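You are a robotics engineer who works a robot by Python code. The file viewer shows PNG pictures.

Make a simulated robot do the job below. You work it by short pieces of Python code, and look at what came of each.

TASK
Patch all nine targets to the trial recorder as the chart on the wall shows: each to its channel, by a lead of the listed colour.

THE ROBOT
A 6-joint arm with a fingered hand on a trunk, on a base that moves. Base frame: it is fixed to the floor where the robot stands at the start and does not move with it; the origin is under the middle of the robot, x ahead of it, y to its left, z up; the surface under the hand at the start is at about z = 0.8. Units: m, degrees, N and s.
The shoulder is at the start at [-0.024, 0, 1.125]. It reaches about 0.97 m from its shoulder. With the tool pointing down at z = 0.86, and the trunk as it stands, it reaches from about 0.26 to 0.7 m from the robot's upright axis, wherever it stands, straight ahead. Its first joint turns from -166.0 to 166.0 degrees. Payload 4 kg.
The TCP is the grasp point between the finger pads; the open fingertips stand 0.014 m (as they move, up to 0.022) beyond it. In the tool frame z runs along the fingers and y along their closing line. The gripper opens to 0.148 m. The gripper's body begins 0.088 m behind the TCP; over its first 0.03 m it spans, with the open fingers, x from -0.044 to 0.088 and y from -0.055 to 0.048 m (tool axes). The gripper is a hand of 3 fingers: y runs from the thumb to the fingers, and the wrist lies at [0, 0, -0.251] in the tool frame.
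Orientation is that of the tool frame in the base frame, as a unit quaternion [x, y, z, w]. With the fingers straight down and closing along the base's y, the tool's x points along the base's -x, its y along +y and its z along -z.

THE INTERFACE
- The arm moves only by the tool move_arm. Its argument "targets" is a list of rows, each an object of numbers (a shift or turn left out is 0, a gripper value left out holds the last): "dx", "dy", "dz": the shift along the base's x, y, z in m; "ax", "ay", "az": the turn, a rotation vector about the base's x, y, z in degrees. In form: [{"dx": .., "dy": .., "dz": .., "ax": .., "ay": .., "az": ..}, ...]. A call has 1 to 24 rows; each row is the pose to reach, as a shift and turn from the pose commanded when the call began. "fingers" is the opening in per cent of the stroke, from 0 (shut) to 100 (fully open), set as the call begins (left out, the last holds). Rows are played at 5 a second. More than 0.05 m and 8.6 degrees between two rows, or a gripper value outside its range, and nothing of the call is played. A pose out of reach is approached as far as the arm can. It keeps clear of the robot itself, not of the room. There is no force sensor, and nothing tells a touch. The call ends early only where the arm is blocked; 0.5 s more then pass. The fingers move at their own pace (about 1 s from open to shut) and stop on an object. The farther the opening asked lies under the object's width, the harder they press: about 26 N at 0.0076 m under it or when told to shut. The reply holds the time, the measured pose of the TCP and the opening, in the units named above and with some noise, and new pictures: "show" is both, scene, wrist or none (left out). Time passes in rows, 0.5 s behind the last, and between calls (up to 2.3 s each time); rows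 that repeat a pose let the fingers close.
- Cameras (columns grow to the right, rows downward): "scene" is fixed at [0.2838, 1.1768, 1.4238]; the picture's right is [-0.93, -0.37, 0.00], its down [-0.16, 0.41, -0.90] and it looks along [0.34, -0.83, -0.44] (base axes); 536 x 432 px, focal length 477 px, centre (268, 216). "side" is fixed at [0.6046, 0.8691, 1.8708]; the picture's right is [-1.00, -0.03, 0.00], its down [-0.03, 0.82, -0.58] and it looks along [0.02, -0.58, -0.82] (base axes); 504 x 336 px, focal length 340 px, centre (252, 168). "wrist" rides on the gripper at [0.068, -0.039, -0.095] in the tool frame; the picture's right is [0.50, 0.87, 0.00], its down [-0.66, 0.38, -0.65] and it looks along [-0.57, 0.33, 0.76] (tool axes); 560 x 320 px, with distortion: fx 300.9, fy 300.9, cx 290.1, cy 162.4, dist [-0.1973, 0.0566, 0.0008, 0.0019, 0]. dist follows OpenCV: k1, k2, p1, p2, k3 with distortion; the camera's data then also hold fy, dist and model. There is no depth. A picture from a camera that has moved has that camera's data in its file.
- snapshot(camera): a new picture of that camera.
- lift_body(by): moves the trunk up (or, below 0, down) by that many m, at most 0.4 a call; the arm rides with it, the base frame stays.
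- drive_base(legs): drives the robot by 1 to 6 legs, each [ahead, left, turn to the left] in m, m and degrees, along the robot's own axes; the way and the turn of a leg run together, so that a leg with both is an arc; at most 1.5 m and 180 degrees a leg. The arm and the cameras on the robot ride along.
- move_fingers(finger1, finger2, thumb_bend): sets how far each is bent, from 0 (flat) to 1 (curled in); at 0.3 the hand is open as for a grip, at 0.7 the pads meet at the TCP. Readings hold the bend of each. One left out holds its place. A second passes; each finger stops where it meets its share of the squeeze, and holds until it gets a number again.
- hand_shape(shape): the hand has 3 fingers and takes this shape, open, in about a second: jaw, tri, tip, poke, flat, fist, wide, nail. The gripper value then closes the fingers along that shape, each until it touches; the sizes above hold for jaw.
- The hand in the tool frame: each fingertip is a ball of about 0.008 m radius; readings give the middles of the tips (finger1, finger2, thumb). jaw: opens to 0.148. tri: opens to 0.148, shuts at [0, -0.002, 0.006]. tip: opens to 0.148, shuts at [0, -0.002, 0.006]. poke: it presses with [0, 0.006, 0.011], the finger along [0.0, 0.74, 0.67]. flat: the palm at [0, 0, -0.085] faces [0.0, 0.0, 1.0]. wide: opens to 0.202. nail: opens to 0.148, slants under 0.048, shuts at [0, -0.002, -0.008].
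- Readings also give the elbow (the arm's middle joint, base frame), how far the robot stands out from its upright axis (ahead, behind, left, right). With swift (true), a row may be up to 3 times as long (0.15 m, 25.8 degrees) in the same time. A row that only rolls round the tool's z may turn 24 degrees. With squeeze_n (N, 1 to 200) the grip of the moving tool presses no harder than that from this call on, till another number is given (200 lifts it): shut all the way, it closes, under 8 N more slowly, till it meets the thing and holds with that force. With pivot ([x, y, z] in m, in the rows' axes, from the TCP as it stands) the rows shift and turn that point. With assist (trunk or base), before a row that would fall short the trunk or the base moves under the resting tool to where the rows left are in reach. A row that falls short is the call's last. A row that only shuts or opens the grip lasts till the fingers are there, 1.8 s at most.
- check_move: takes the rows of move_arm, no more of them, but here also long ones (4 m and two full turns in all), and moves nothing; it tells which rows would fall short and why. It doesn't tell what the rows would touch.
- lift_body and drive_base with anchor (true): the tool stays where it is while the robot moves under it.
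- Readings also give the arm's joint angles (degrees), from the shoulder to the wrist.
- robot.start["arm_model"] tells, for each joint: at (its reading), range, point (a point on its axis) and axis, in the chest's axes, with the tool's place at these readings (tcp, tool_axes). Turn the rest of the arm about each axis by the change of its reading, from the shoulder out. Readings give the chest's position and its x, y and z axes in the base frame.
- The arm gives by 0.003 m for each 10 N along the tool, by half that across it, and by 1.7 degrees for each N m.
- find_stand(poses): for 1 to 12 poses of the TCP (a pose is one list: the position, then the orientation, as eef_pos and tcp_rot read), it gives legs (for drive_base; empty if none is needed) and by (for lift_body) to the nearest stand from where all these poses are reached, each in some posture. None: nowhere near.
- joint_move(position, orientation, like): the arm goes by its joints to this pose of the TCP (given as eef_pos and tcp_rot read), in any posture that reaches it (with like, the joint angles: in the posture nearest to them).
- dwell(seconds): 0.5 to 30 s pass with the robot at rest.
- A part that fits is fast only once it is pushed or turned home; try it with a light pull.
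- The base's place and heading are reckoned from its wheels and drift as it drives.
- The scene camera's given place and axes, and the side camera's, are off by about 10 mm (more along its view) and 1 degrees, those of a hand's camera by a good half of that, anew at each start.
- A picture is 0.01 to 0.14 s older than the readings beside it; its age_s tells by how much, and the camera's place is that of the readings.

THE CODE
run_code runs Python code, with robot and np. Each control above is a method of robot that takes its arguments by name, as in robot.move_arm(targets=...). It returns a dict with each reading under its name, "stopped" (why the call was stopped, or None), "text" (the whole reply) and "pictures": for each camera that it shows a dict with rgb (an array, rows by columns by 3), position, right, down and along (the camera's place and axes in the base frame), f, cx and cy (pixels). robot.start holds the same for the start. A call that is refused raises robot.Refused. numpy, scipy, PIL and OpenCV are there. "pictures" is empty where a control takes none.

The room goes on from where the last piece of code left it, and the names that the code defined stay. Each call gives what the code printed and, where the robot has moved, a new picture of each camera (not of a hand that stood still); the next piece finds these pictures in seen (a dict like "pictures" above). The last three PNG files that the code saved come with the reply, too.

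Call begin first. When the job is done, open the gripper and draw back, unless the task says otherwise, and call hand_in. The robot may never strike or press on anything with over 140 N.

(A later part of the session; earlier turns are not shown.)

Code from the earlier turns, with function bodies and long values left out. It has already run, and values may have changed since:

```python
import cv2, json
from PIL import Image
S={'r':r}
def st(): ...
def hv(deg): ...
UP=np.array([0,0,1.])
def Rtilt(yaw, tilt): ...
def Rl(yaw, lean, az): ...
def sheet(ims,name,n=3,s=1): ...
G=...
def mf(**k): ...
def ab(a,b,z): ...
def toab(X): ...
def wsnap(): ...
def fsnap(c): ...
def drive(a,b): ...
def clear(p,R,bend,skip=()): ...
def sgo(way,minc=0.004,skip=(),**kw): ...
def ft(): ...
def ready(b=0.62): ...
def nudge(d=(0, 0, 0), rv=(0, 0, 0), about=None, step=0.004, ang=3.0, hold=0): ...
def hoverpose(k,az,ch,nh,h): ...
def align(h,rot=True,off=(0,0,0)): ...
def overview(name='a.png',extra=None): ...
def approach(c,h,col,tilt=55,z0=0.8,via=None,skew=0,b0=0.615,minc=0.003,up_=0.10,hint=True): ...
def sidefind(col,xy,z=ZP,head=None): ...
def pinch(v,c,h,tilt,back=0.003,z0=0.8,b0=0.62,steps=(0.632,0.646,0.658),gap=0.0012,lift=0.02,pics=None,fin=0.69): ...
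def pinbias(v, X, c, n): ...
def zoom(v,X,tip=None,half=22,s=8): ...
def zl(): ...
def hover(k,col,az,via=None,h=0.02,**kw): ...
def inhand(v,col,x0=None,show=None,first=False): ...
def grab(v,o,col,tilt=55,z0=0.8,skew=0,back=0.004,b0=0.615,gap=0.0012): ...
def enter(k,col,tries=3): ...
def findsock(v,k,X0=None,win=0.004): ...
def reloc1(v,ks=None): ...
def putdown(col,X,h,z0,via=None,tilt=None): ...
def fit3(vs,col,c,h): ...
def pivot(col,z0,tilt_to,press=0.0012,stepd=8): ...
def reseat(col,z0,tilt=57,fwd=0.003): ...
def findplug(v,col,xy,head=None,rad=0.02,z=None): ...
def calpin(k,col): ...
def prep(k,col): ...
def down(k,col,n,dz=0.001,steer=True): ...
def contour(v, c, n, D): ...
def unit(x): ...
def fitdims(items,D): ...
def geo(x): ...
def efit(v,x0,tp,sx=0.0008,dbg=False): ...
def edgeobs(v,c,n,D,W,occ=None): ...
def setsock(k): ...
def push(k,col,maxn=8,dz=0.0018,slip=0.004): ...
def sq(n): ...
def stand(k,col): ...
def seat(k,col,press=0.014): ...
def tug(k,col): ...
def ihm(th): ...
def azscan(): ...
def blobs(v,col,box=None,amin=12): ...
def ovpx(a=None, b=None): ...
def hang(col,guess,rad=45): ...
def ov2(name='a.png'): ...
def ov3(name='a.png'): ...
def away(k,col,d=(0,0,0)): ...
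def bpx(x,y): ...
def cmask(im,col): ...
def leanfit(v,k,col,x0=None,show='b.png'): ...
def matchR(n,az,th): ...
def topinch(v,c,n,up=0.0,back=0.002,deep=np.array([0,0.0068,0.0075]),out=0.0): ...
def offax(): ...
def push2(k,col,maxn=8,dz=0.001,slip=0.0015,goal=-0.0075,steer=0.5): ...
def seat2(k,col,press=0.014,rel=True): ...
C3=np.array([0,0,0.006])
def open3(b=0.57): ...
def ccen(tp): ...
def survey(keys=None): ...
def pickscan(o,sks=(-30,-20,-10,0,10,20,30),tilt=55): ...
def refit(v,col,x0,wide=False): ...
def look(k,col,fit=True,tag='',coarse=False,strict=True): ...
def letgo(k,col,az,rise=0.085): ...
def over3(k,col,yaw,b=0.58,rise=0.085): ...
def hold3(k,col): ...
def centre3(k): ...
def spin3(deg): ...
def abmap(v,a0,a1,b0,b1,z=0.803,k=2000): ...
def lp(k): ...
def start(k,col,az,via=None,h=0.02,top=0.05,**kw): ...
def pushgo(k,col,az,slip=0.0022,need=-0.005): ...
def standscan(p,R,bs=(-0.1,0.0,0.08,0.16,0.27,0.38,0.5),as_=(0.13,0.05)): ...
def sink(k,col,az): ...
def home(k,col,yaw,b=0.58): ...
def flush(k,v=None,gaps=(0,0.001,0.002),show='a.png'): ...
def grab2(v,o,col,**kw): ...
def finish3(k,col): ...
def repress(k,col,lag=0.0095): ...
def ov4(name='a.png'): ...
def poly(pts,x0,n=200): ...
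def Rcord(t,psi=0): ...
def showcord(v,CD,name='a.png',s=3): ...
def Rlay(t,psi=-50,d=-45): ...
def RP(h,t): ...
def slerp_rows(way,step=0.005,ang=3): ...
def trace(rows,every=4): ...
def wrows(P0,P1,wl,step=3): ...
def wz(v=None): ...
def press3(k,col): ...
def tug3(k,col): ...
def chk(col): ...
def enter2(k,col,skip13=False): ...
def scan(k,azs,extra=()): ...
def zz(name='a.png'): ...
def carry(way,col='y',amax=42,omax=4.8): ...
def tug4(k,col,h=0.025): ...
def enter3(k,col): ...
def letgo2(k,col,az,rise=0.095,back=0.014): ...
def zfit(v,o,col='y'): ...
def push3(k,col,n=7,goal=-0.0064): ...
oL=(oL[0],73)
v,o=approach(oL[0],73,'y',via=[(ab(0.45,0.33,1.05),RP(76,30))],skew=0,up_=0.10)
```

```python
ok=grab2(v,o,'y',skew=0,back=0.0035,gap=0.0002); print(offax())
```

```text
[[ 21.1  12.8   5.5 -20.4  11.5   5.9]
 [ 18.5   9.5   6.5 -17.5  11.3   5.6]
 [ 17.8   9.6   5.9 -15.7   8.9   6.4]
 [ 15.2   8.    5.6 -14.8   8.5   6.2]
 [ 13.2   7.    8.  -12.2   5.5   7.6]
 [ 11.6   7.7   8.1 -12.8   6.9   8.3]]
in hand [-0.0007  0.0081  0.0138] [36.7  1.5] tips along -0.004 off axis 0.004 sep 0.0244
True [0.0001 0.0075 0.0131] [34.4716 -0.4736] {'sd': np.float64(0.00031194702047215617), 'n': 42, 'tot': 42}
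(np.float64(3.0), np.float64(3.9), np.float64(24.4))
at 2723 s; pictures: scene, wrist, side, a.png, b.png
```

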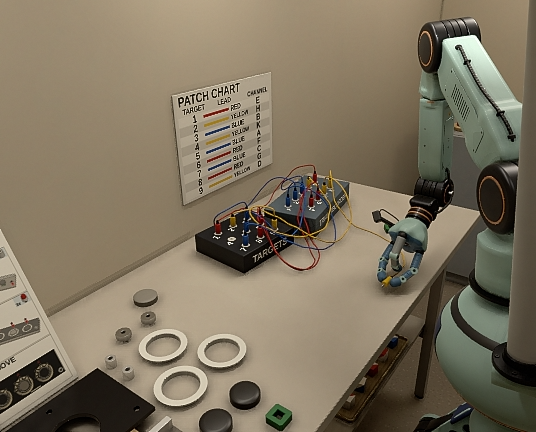

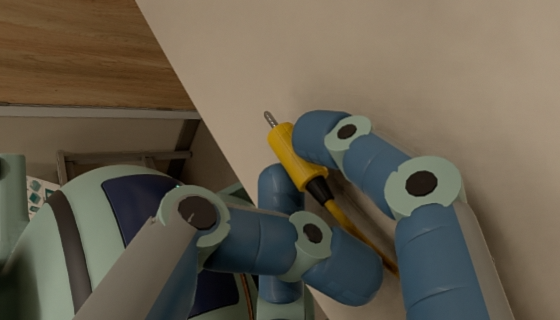

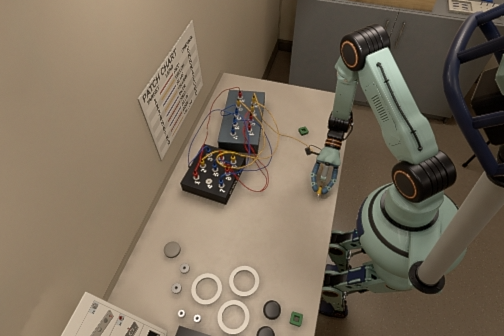

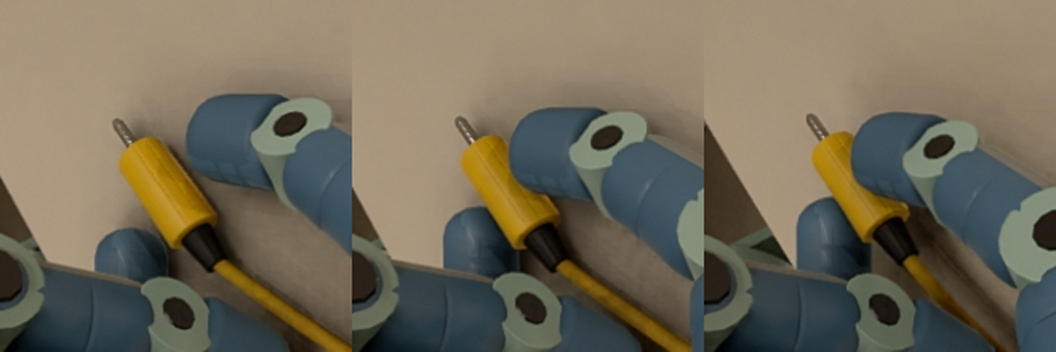

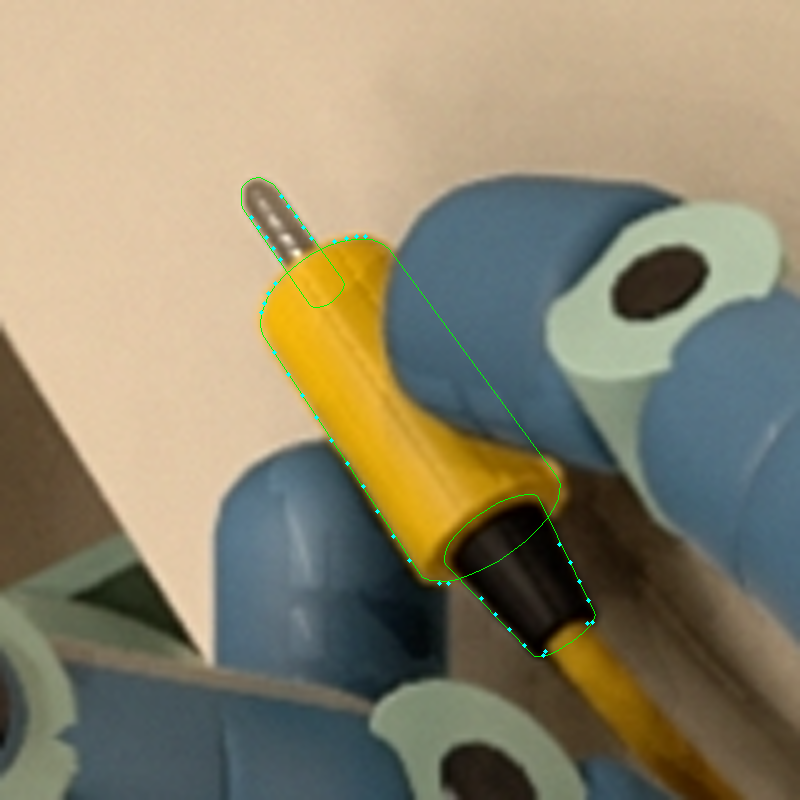

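```python
ch,nh=S['ih'][:2]; scan('4',(62,66,70,75))
ok=carry([(ab(0.35,0.33,0.92),RP(85,55)),(ab(0.42,0.39,1.09),RP(98,58)),(ab(0.55,0.44,1.11),RP(88,58))],amax=43,omax=5); ov4('a.png')
```

```text
4 62 {'1': 0.0069, '7': 0.0105} [-15.  62.  48. -33.  81. 129.] True
4 66 {'1': 0.0077, '7': 0.0092} [-15.  60.  53. -34.  77. 127.] True
4 70 {'1': 0.0083, '7': 0.0082} [-15.  58.  57. -36.  74. 126.] True
4 75 {'1': 0.0093, '7': 0.0071} [-16.  56.  62. -38.  70. 125.] True
grip [ 0.6  7.4 12.5] [35.2 -0.1] 39 42 [2.6, 3.5, 24.4]
off by [ 0.0025 -0.0018 -0.0021] 0.5
grip [ 0.9  7.3 12.3] [35.9 -0.2] 42 42 [2.2, 3.6, 24.4]
off by [-0.0025  0.0016  0.0013] 0.2
grip [ 0.4  7.7 12.8] [37.1  0.6] 41 42 [2.9, 3.7, 23.5]
at 2732 s; pictures: scene, wrist, side, a.png
```

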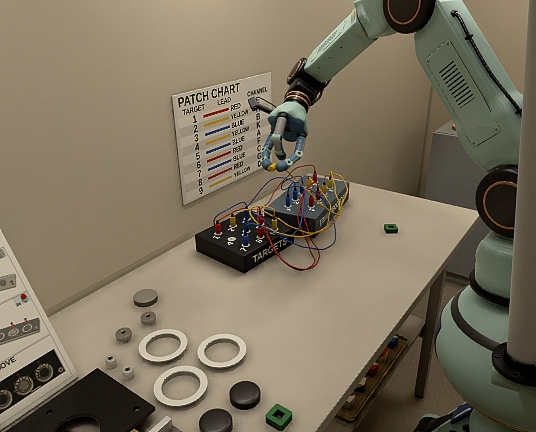

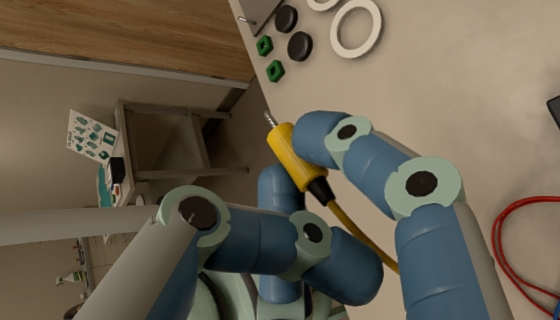

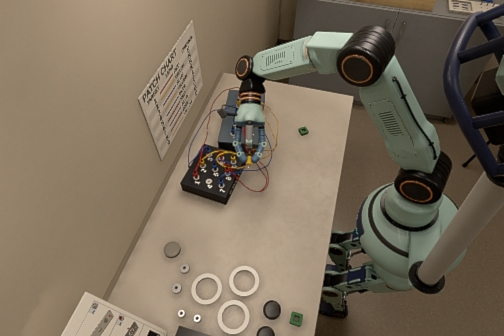

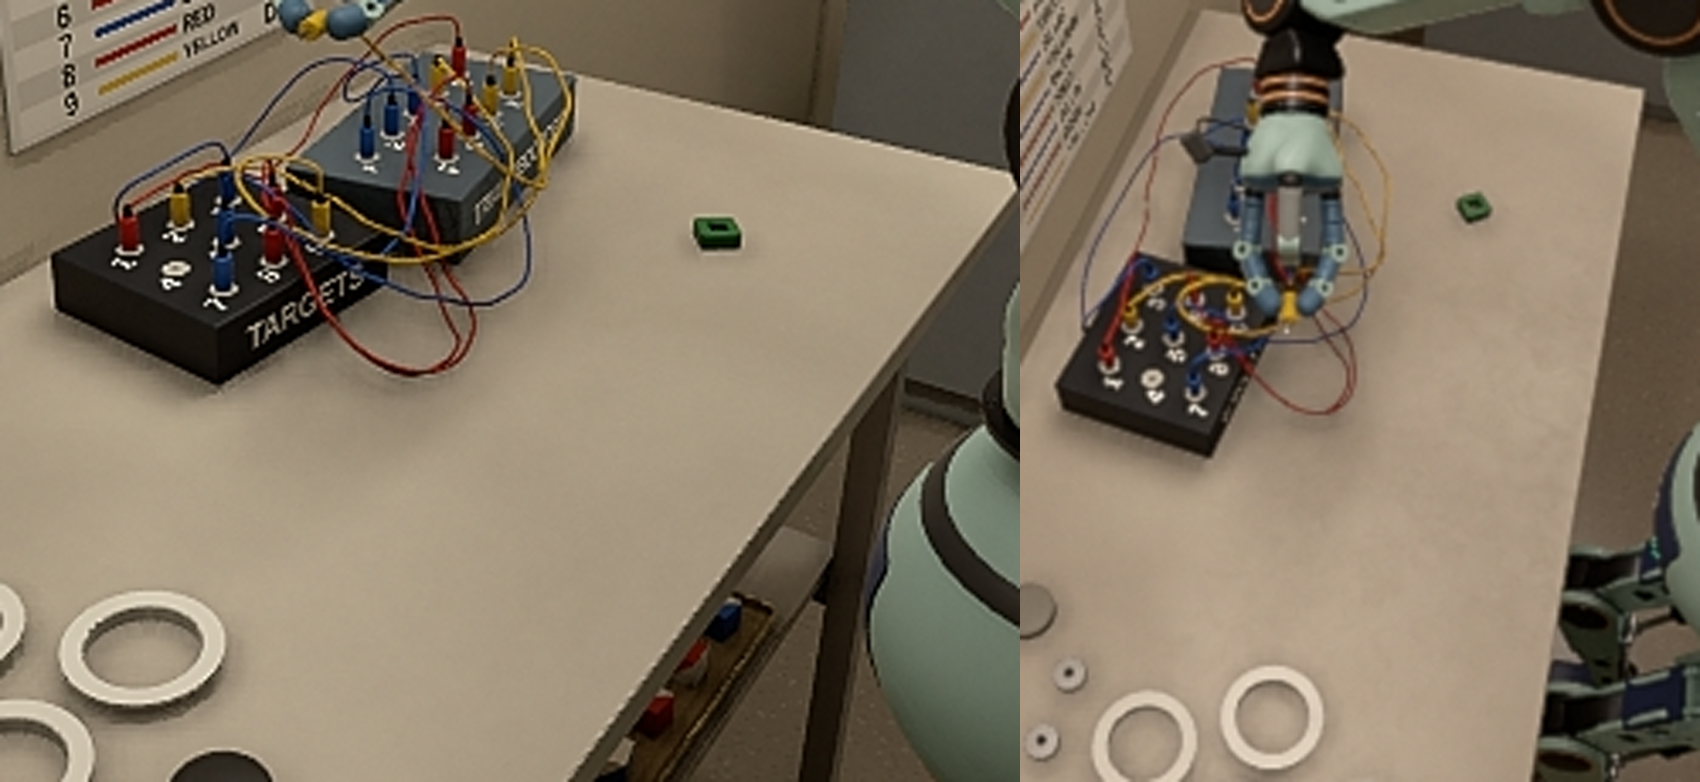

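```python
def avg(cam,n=4): return np.mean([fsnap(cam)['rgb'].astype(np.float32) for _ in range(n)],0).astype(np.uint8)
a=avg('scene')[155:255,255:365]; b=avg('side')[85:180,215:295]
Image.fromarray(np.hstack([cv2.resize(a,(990,900),interpolation=cv2.INTER_LANCZOS4),cv2.resize(b,(760,900),interpolation=cv2.INTER_LANCZOS4)])).save('a.png')
```

```text
at 2732 s; pictures: a.png
```

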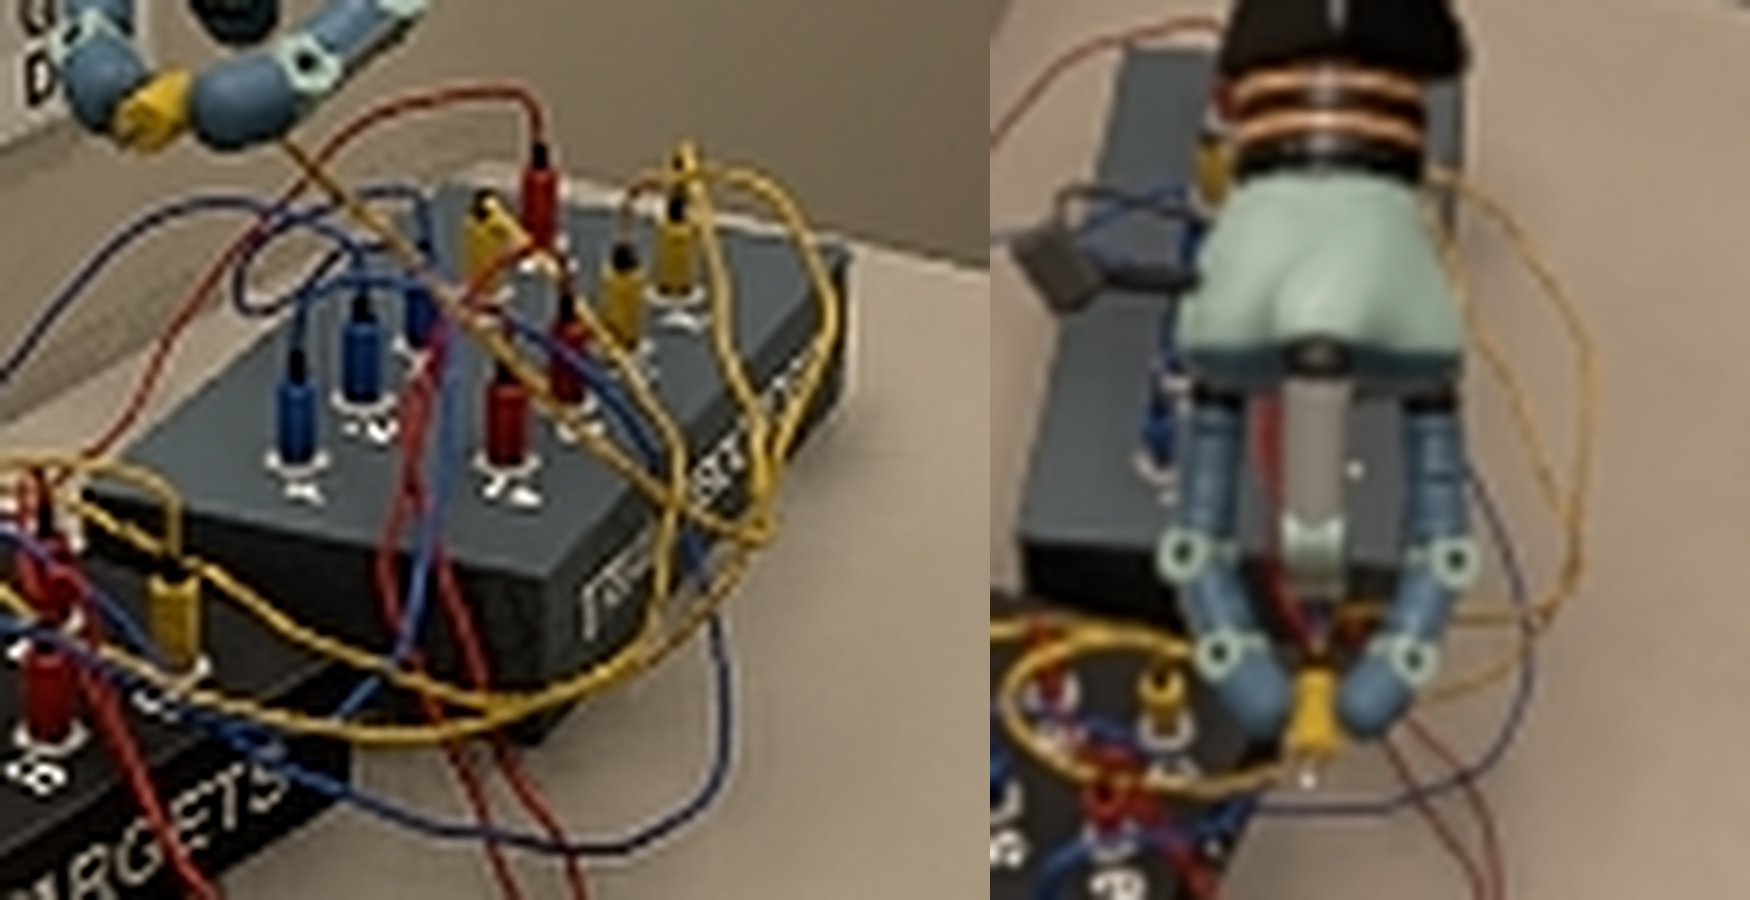

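```python
ok=carry([(ab(0.64,0.45,1.07),RP(78,55)),(ab(0.705,0.46,0.99),RP(70,48))],amax=43,omax=5); st(); ov4('a.png')
```

```text
grip [ 0.3  7.9 13. ] [36.9  0.8] 41 42 [3.1, 3.8, 23.5]
grip [ 0.3  7.9 12.9] [37.1  0.8] 41 42 [3.1, 3.7, 23.5]
pos [0.7957, 0.2623, 0.9911] q [10.0, 44.1, 0.0, 73.9, 52.9, 71.3, 58.7] w 0.0374 [0.66, 0.66, 1.0] [[0.0107, 0.0077, 0.0083], [-0.0128, 0.0076, 0.0079], [0.0001, 0.0273, -0.0383]] base [0.1941, 0.3489, -15.7] t 2736.6
at 2737 s; pictures: scene, wrist, side, a.png
```

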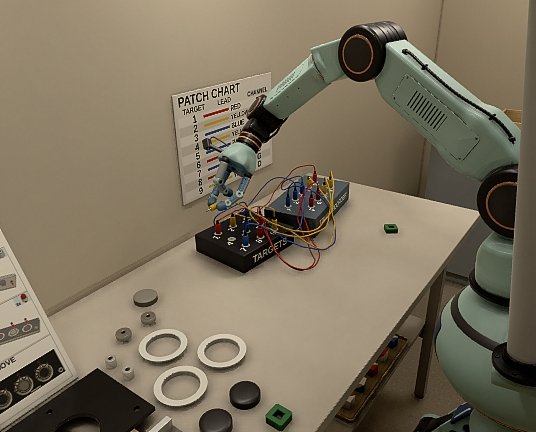

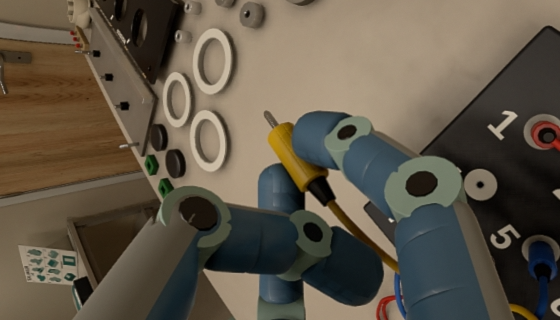

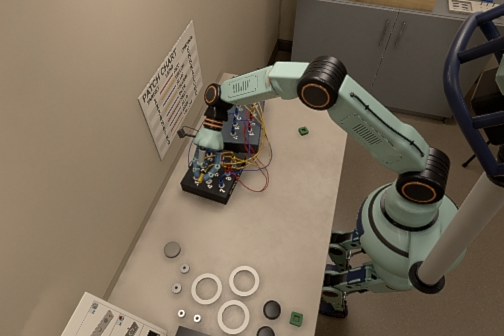

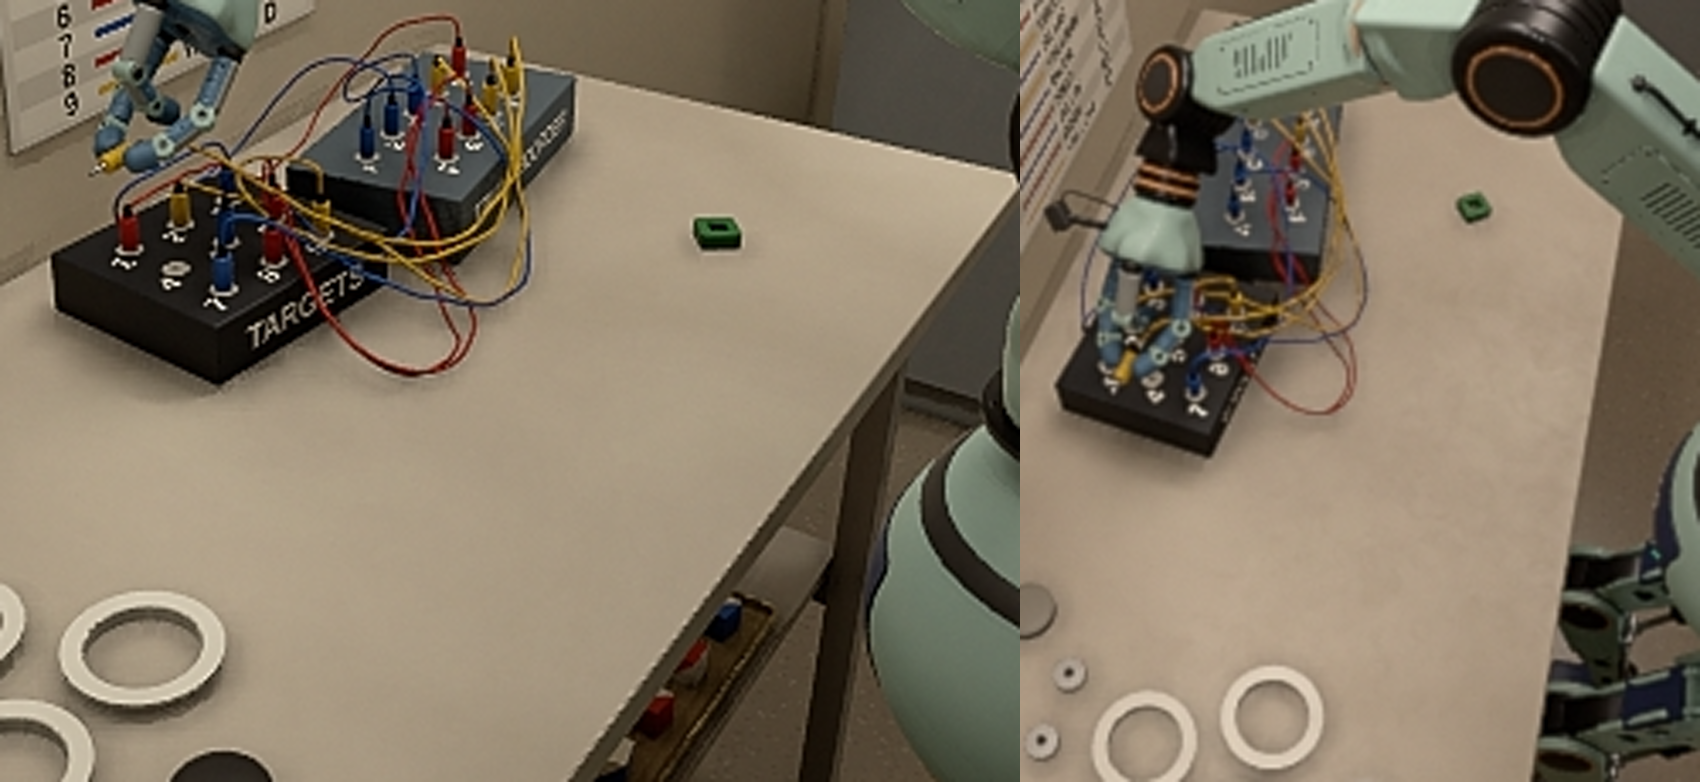

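```python
ok=carry([(ab(0.708,0.44,0.965),RP(68,25)),(ab(0.709,0.425,0.945),RP(68,3)),(ab(0.71,0.412,0.933),RP(68,-17))],amax=43,omax=5.0)
if ok:
    p,R=hoverpose('4',69,*S['ih'][:2],0.032); ok=carry([(p,R)],amax=44,omax=5.2)
st(); ov3('a.png')
```

```text
grip [ 0.5  7.8 12.7] [37.1  0.7] 41 42 [2.9, 3.6, 23.5]
grip [ 0.2  7.8 13.1] [39.3  1.5] 37 39 [3.2, 3.8, 23.5]
grip [-0.1  7.9 13.4] [40.9  2.5] 39 41 [3.7, 3.9, 24.0]
grip [ 0.1  7.9 13.3] [37.5  0.2] 39 41 [3.4, 4.0, 24.0]
pos [0.7898, 0.2141, 0.9182] q [-17.0, 58.6, 0.0, 53.2, -40.0, 82.1, 122.4] w 0.0373 [0.66, 0.66, 1.0] [[0.0107, 0.0077, 0.0083], [-0.0133, 0.0075, 0.0078], [0.0001, 0.0273, -0.0383]] base [0.1941, 0.3489, -15.7] t 2744.4
at 2744 s; pictures: scene, wrist, side, a.png
```

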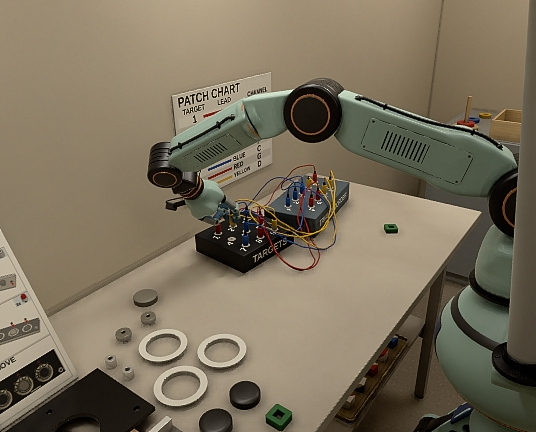

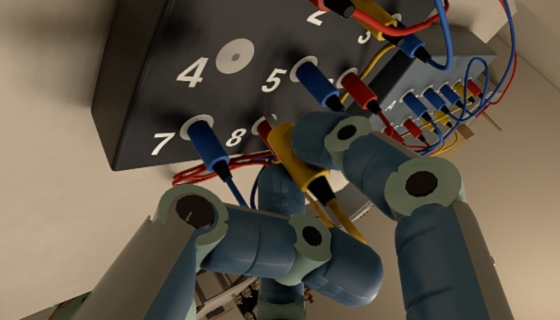

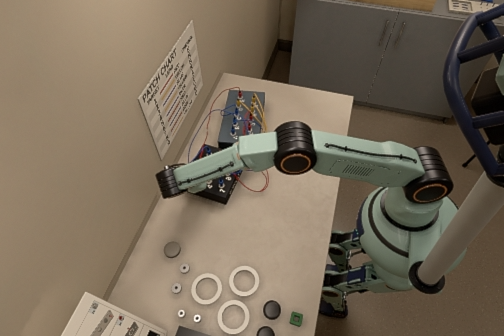

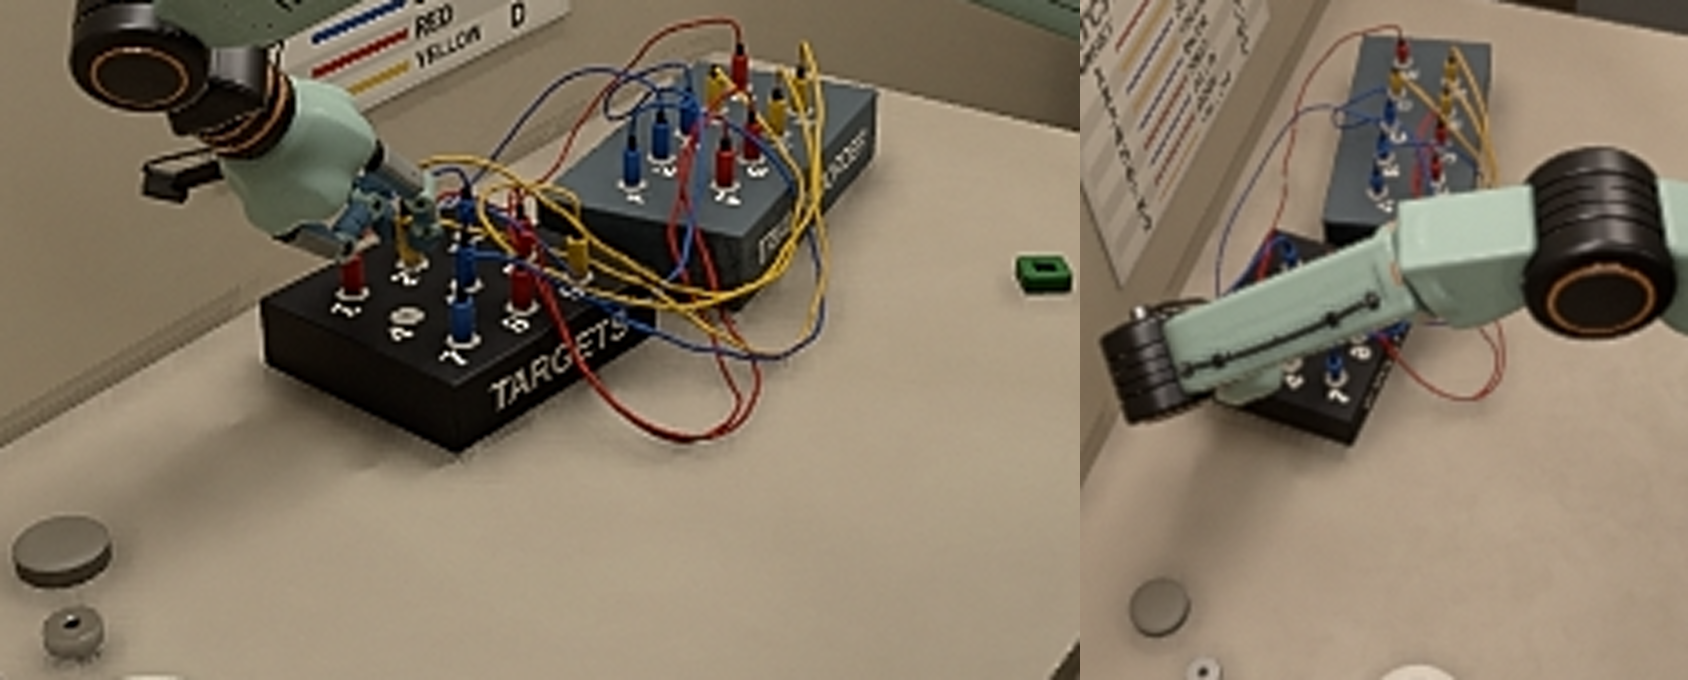

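```python
start('4','y',69,h=0.018,top=0)
```

```text
insert clearance {'tbox': 0.0166, '1': 0.0085, '7': 0.0098}
pos [0.7891, 0.2154, 0.9055] q [-16.1, 58.3, 0.0, 54.4, -37.2, 78.9, 125.4] w 0.0373 [0.66, 0.66, 1.0] [[0.0107, 0.0077, 0.0083], [-0.0133, 0.0075, 0.0078], [0.0001, 0.0273, -0.0383]] base [0.1941, 0.3489, -15.7] t 2745.2
reloc 1 [-2.5  3.8  0. ]
hover far 1.3 side -5.6 h 16.9 | tilt [1.6 0.7] ih [ 0.2  7.8 13.2] [38.7  1.4] 38 / 42 disc 72
(np.float64(3.4), np.float64(3.9), np.float64(24.0))
at 2745 s; pictures: scene, wrist, side, b.png
```

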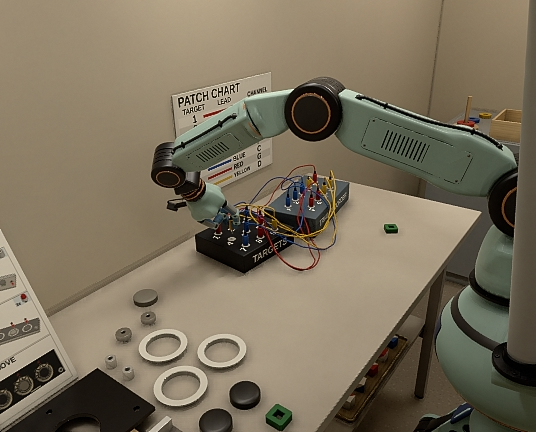

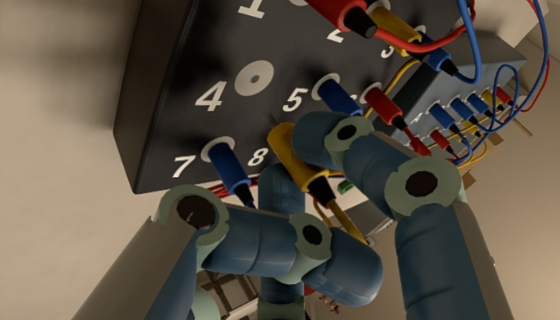

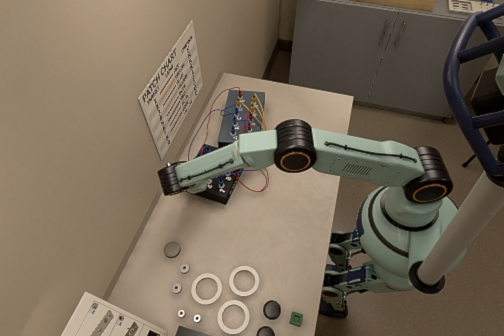

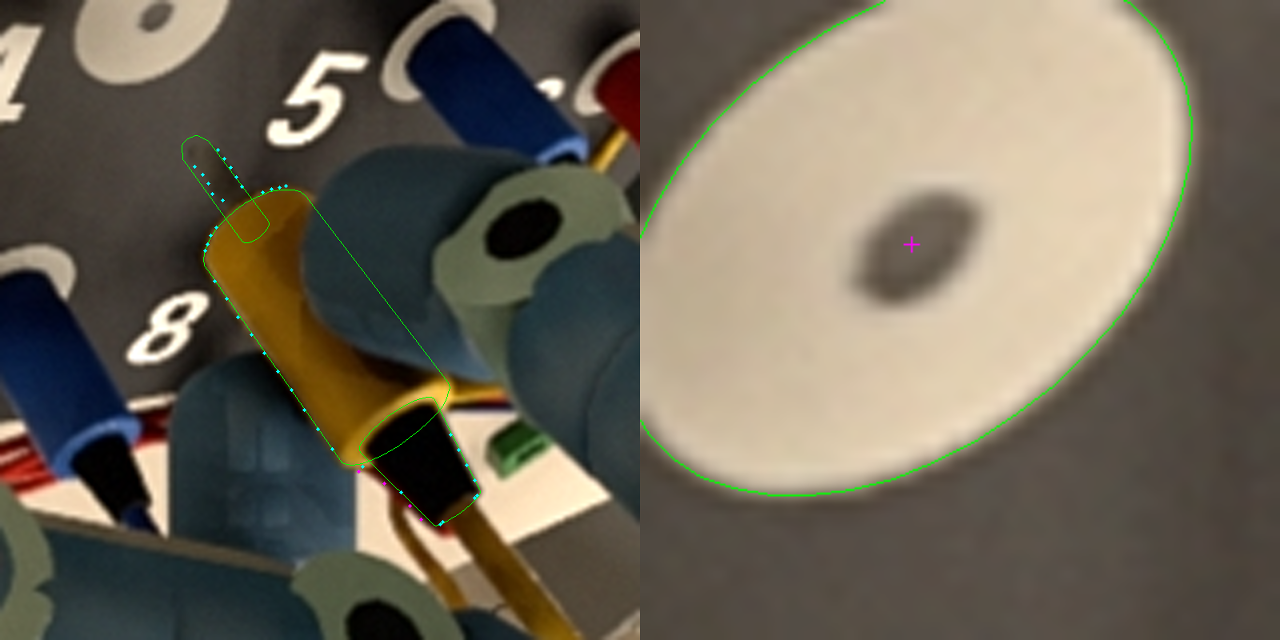

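```python
def alignavg(k,col,h,n=3):
    E=[]
    for i in range(n): look(k,col,tag='avg',strict=False); E.append(S['L']['X']+UP*h-S['L']['tip'])
    nudge(np.median(E,0),step=0.003)
align(0.012,False); alignavg('4','y',0.007,2); alignavg('4','y',0.0035,3); alignavg('4','y',0.002,3); look('4','y',tag='2mm'); ims=[zl()]
for i in range(4):
    ims+=down('4','y',1,steer=False)
    if S['L']['h']<-0.0012: break
sheet(ims+[cv2.resize(S['dbg'],(352,352))],'a.png',4,1.0); print(offax())
```

```text
avg far -0.5 side 0.2 h 13.1 | tilt [1.7 0.4] ih [ 0.3  8.  13.2] [38.4  1.6] 40 / 42 disc 72
avg far -0.5 side 0.2 h 13.1 | tilt [1.7 0.4] ih [ 0.3  8.  13.1] [38.3  1.6] 40 / 42 disc 72
avg far 0.3 side 0.3 h 6.2 | tilt [1.8 0.7] ih [ 0.3  8.  13.1] [38.7  1.6] 36 / 38 disc 72
avg far 0.2 side 0.2 h 6.1 | tilt [2.3 1. ] ih [ 0.2  8.1 13.2] [39.2  1.9] 36 / 38 disc 72
avg far 0.4 side 0.3 h 6.1 | tilt [1.8 0.7] ih [ 0.3  8.  13.1] [38.7  1.6] 36 / 38 disc 72
avg far 0.5 side -0.4 h 3.5 | tilt [1.3 0.3] ih [ 0.1  8.1 13.4] [38.2  1.3] 37 / 38 disc 68
avg far 0.4 side -0.4 h 3.5 | tilt [1.5 0.4] ih [ 0.1  8.1 13.4] [38.4  1.4] 37 / 38 disc 67
avg far 0.4 side -0.4 h 3.6 | tilt [1.2 0.1] ih [ 0.1  8.1 13.3] [38.1  1.2] 37 / 38 disc 68
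2mm far -1.8 side 0.1 h 2.3 | tilt [2.4 0.8] ih [ 0.3  8.1 13. ] [39.1  2.1] 37 / 39 disc 67
down far -1.5 side 0.1 h 2.5 | tilt [1.7 0.4] ih [ 0.4  8.  12.9] [38.3  1.6] 37 / 39 disc 66
down far 1.7 side 0.1 h -0.1 | tilt [-2. -2.] ih [ 0.   8.  13.8] [35. -1.] 38 / 40 disc 65
down far 1.3 side 0.1 h -1.0 | tilt [-1.9 -2. ] ih [-0.1  8.  13.9] [35.  -0.9] 39 / 41 disc 64
down far 2.7 side -0.2 h -2.3 | tilt [-2.  -1.7] ih [ 0.1  7.9 13.7] [35.2 -1.1] 39 / 41 disc 63
(np.float64(3.5), np.float64(4.4), np.float64(24.0))
at 2750 s; pictures: scene, wrist, side, a.png
```

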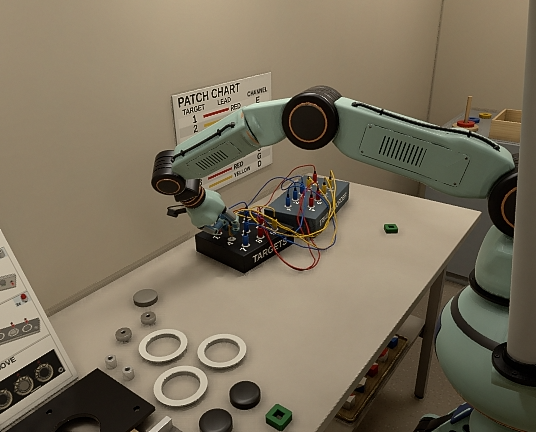

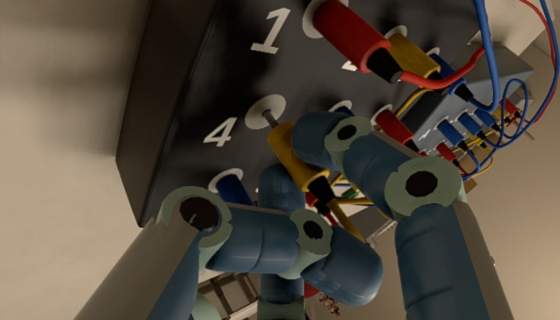

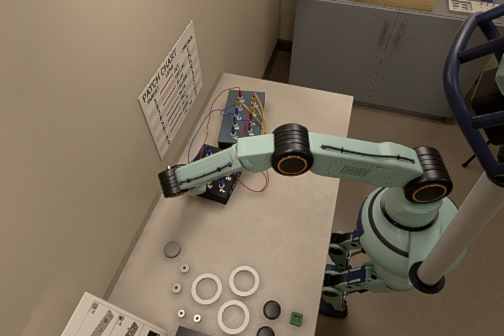

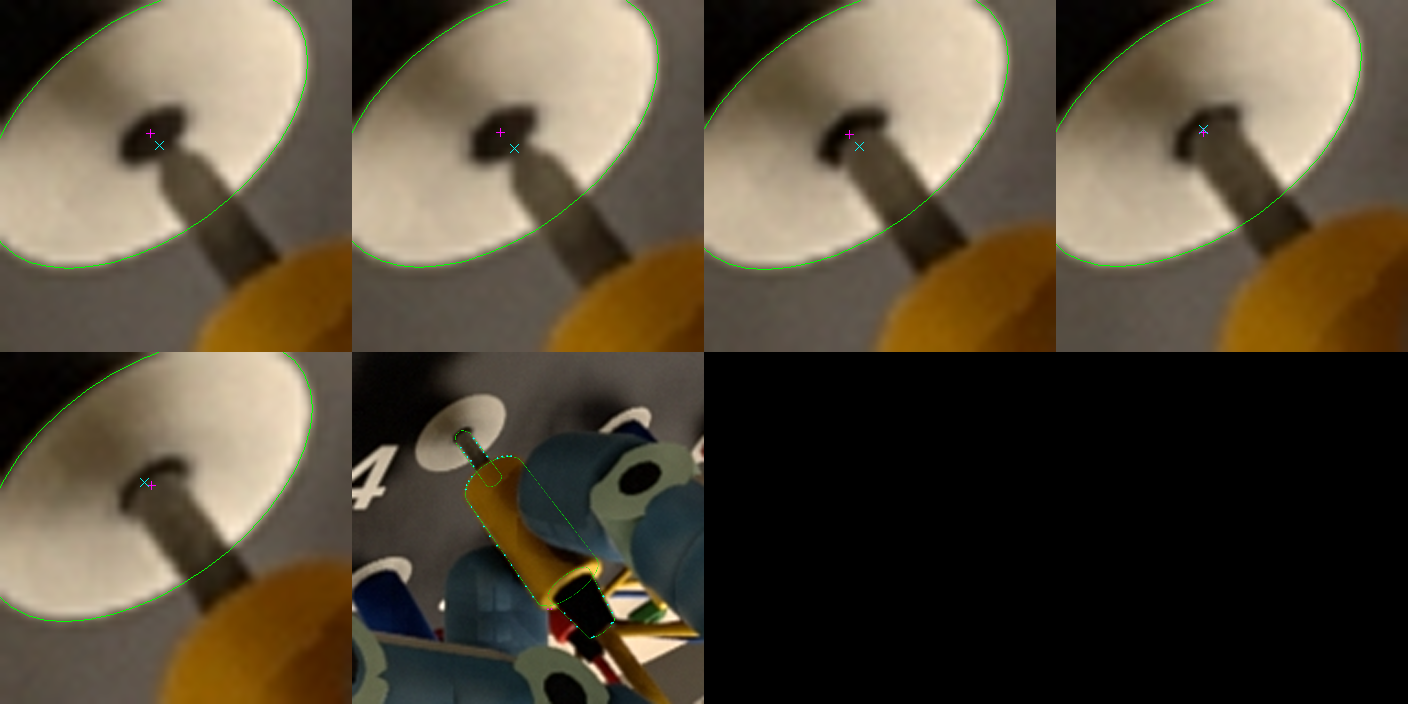

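```python
push3('4','y',n=2)
```

```text
push far 1.8 side -0.0 h -2.7 | tilt [-1.3 -1.4] ih [ 0.1  8.  13.7] [35.7 -0.5] 39 / 41 disc 62
    down 0.3 3.6 4.4 24.0
push far 1.7 side -0.0 h -3.7 | tilt [-3.1 -2.2] ih [ 0.2  8.2 13.4] [34.4 -1.9] 37 / 42 disc 58
    down 1.9 3.5 4.3 23.4
at 2751 s; pictures: scene, wrist, side, d.png
```

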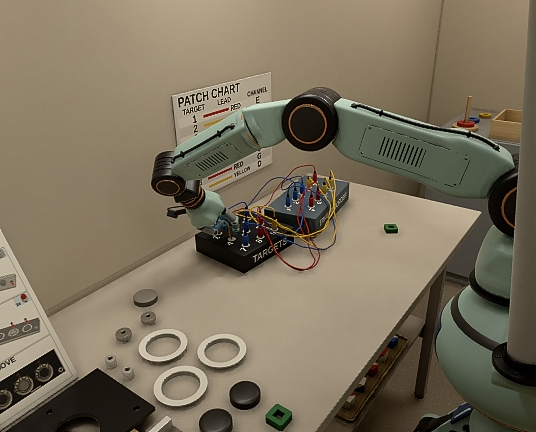

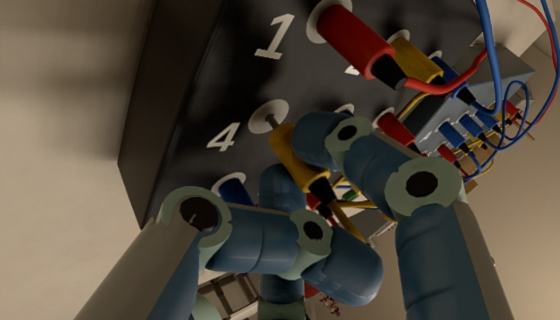

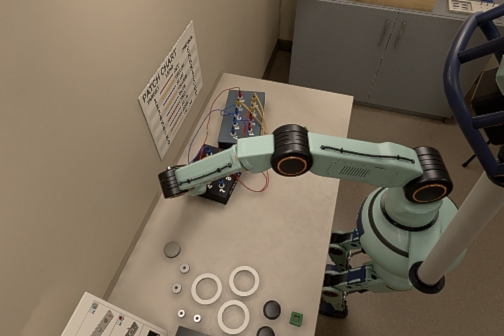

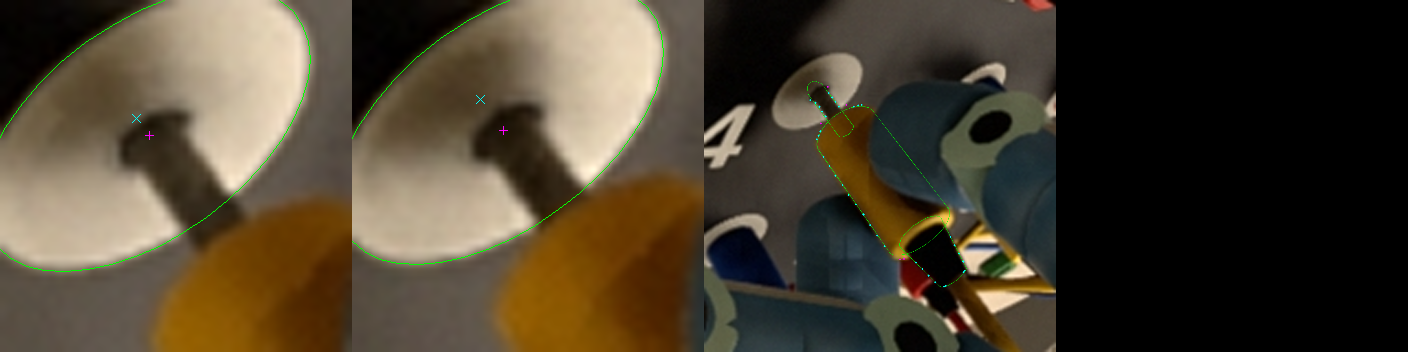

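```python
push3('4','y',n=6,goal=-0.0068)
```

```text
push far -1.0 side -0.1 h -3.4 | tilt [2.1 0.8] ih [ 0.1  8.8 13. ] [39.   1.8] 37 / 41 disc 57
    down 0.3 4.0 3.4 23.4
push far 1.6 side -0.0 h -4.6 | tilt [-2.  -1.4] ih [ 0.6  8.4 12.7] [35.5 -1.3] 36 / 42 disc 55
    down 1.9 3.3 3.6 23.4
push far -1.9 side -0.0 h -4.4 | tilt [3.4 1.8] ih [ 0.6  9.  12.3] [40.4  2.7] 36 / 40 disc 56
    down 1.5 3.3 3.2 23.8
push far -1.1 side 0.0 h -6.5 | tilt [3.  2.5] ih [ 0.   9.1 13.2] [40.9  2. ] 35 / 40 disc 50
    down 4.3 4.0 3.8 23.8
push far -1.2 side -0.0 h -6.8 | tilt [3.1 2.3] ih [-0.   9.2 13.2] [40.8  2.3] 36 / 39 disc 51
    down 4.3 4.1 3.8 23.8
at 2754 s; pictures: scene, wrist, side, d.png
```

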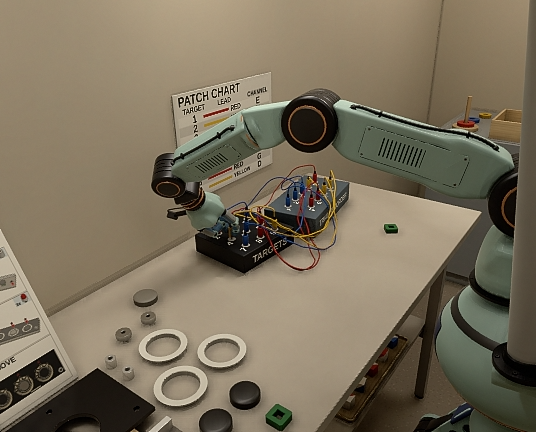

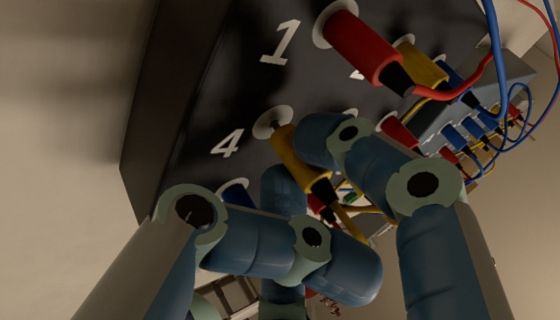

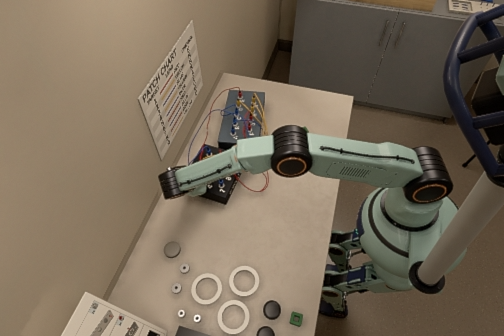

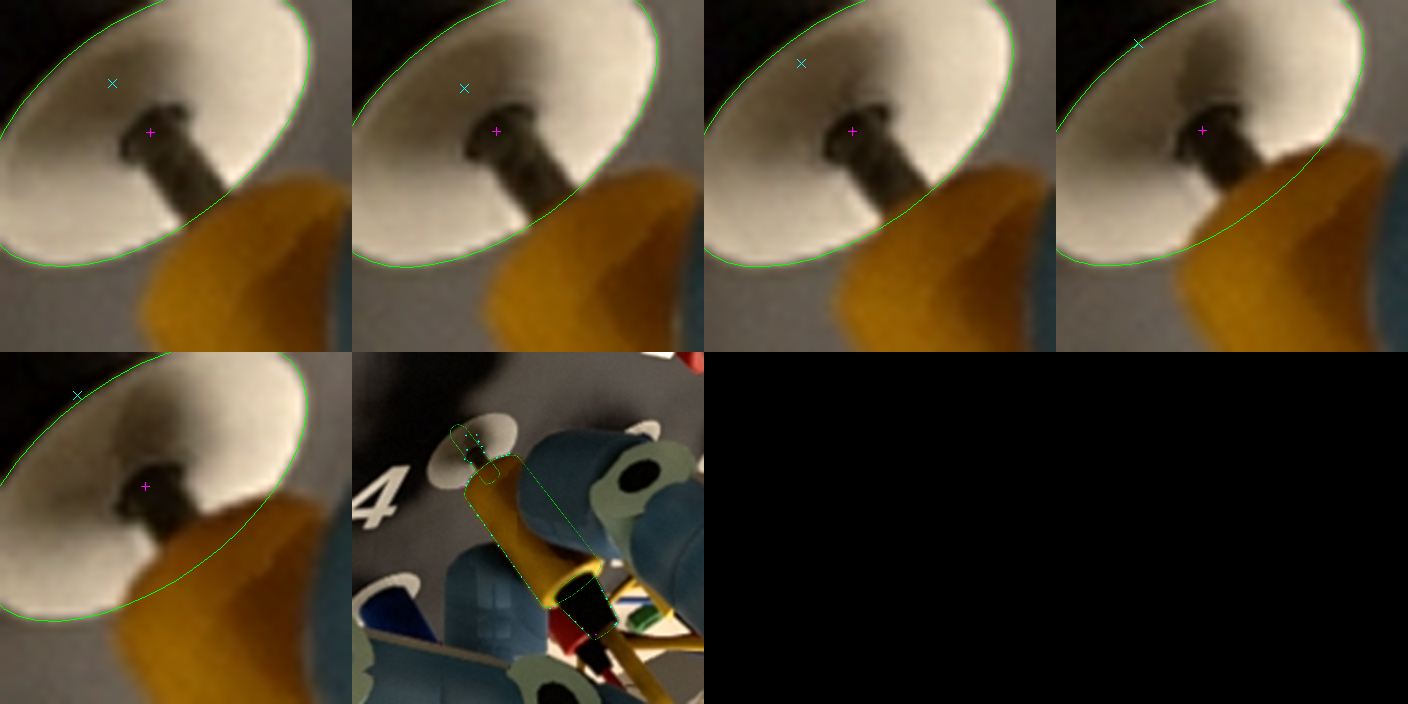

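```python
p,R=wsnap()['tool']
for b in (0.64,0.63,0.62): print(b,[clear(p+d,R,[b,b,1]) for d in (0*UP,UP*0.006+hv(69)*0.01,UP*0.026+hv(69)*0.014)])
k,col,az='4','y',69
mf(finger1=0.645,finger2=0.645); mf(finger1=0.63,finger2=0.63)
v=wsnap(); c,n,x,X=leanfit(v,k,col,show='a.png'); S['lf']=(v,c,n,x,X); B=c-n*0.0215
nudge(UP*0.006+hv(az)*0.01,step=0.003); nudge(UP*0.02+hv(az)*0.004,step=0.004); R=Rtilt(az,0)
sgo([(B+UP*0.05+hv(az)*0.02,Rl(az,18,az+180)),(B+UP*0.10+hv(az)*0.005-R@C3,R)],step=0.008,ang=4)
Image.fromarray(cv2.resize(wsnap()['rgb'],None,fx=1.6,fy=1.6)).save('b.png'); ov2('c.png'); st()
for yaw in range(0,120,10):
    R=Rtilt(yaw,0); print(yaw, clear(G['4']+UP*0.034-R@C3,R,[0.63]*3))
```

```text
0.64 [{'tbox': 0.0196, '1': 0.005, '7': 0.0079}, {'1': 0.0114, '7': 0.0147}, {'1': 0.0223, '7': 0.025}]
0.63 [{'tbox': 0.0202, '1': 0.0029, '7': 0.0058}, {'1': 0.01, '7': 0.0132}, {'1': 0.0214, '7': 0.0241}]
0.62 [{'tbox': 0.0208, '1': 0.0015, '7': 0.0045}, {'1': 0.0091, '7': 0.0124}, {'1': 0.0203, '7': 0.023}]
lean 6.3 toward az -129 depth 6.9
pos [0.7871, 0.2003, 1.0019] q [-1.8, 39.5, 0.0, 65.5, -0.3, 67.0, 97.1] w 0.0356 [0.63, 0.63, 0.99] [[0.0185, 0.0117, 0.0058], [-0.0188, 0.0098, 0.0054], [0.0, 0.0282, -0.0379]] base [0.1941, 0.3489, -15.7] t 2762.0
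0 {'1': 0.0057, '5': 0.0061, '7': 0.0193}
10 {'1': 0.012, '5': 0.0041, '7': 0.0128}
20 {'1': 0.0184, '5': 0.0057, '7': 0.0064}
30 {'1': 0.0237, '5': 0.0101, '7': 0.0012}
40 {'5': 0.0161, '7': -0.0012, '2': 0.0244}
50 {'1': 0.0243, '5': 0.0227, '7': 0.0006, '2': 0.0225}
60 {'1': 0.0193, '7': 0.0056, '2': 0.0232}
70 {'1': 0.0129, '7': 0.0119}
80 {'1': 0.0065, '8': 0.0235, '7': 0.0184}
90 {'1': 0.0013, '8': 0.0224, '5': 0.0234, '7': 0.0236}
100 {'1': -0.0011, '8': 0.0241, '5': 0.0168}
110 {'1': 0.0007, '5': 0.0107, '7': 0.0242}
at 2762 s; pictures: scene, wrist, side, a.png, b.png, c.png
```

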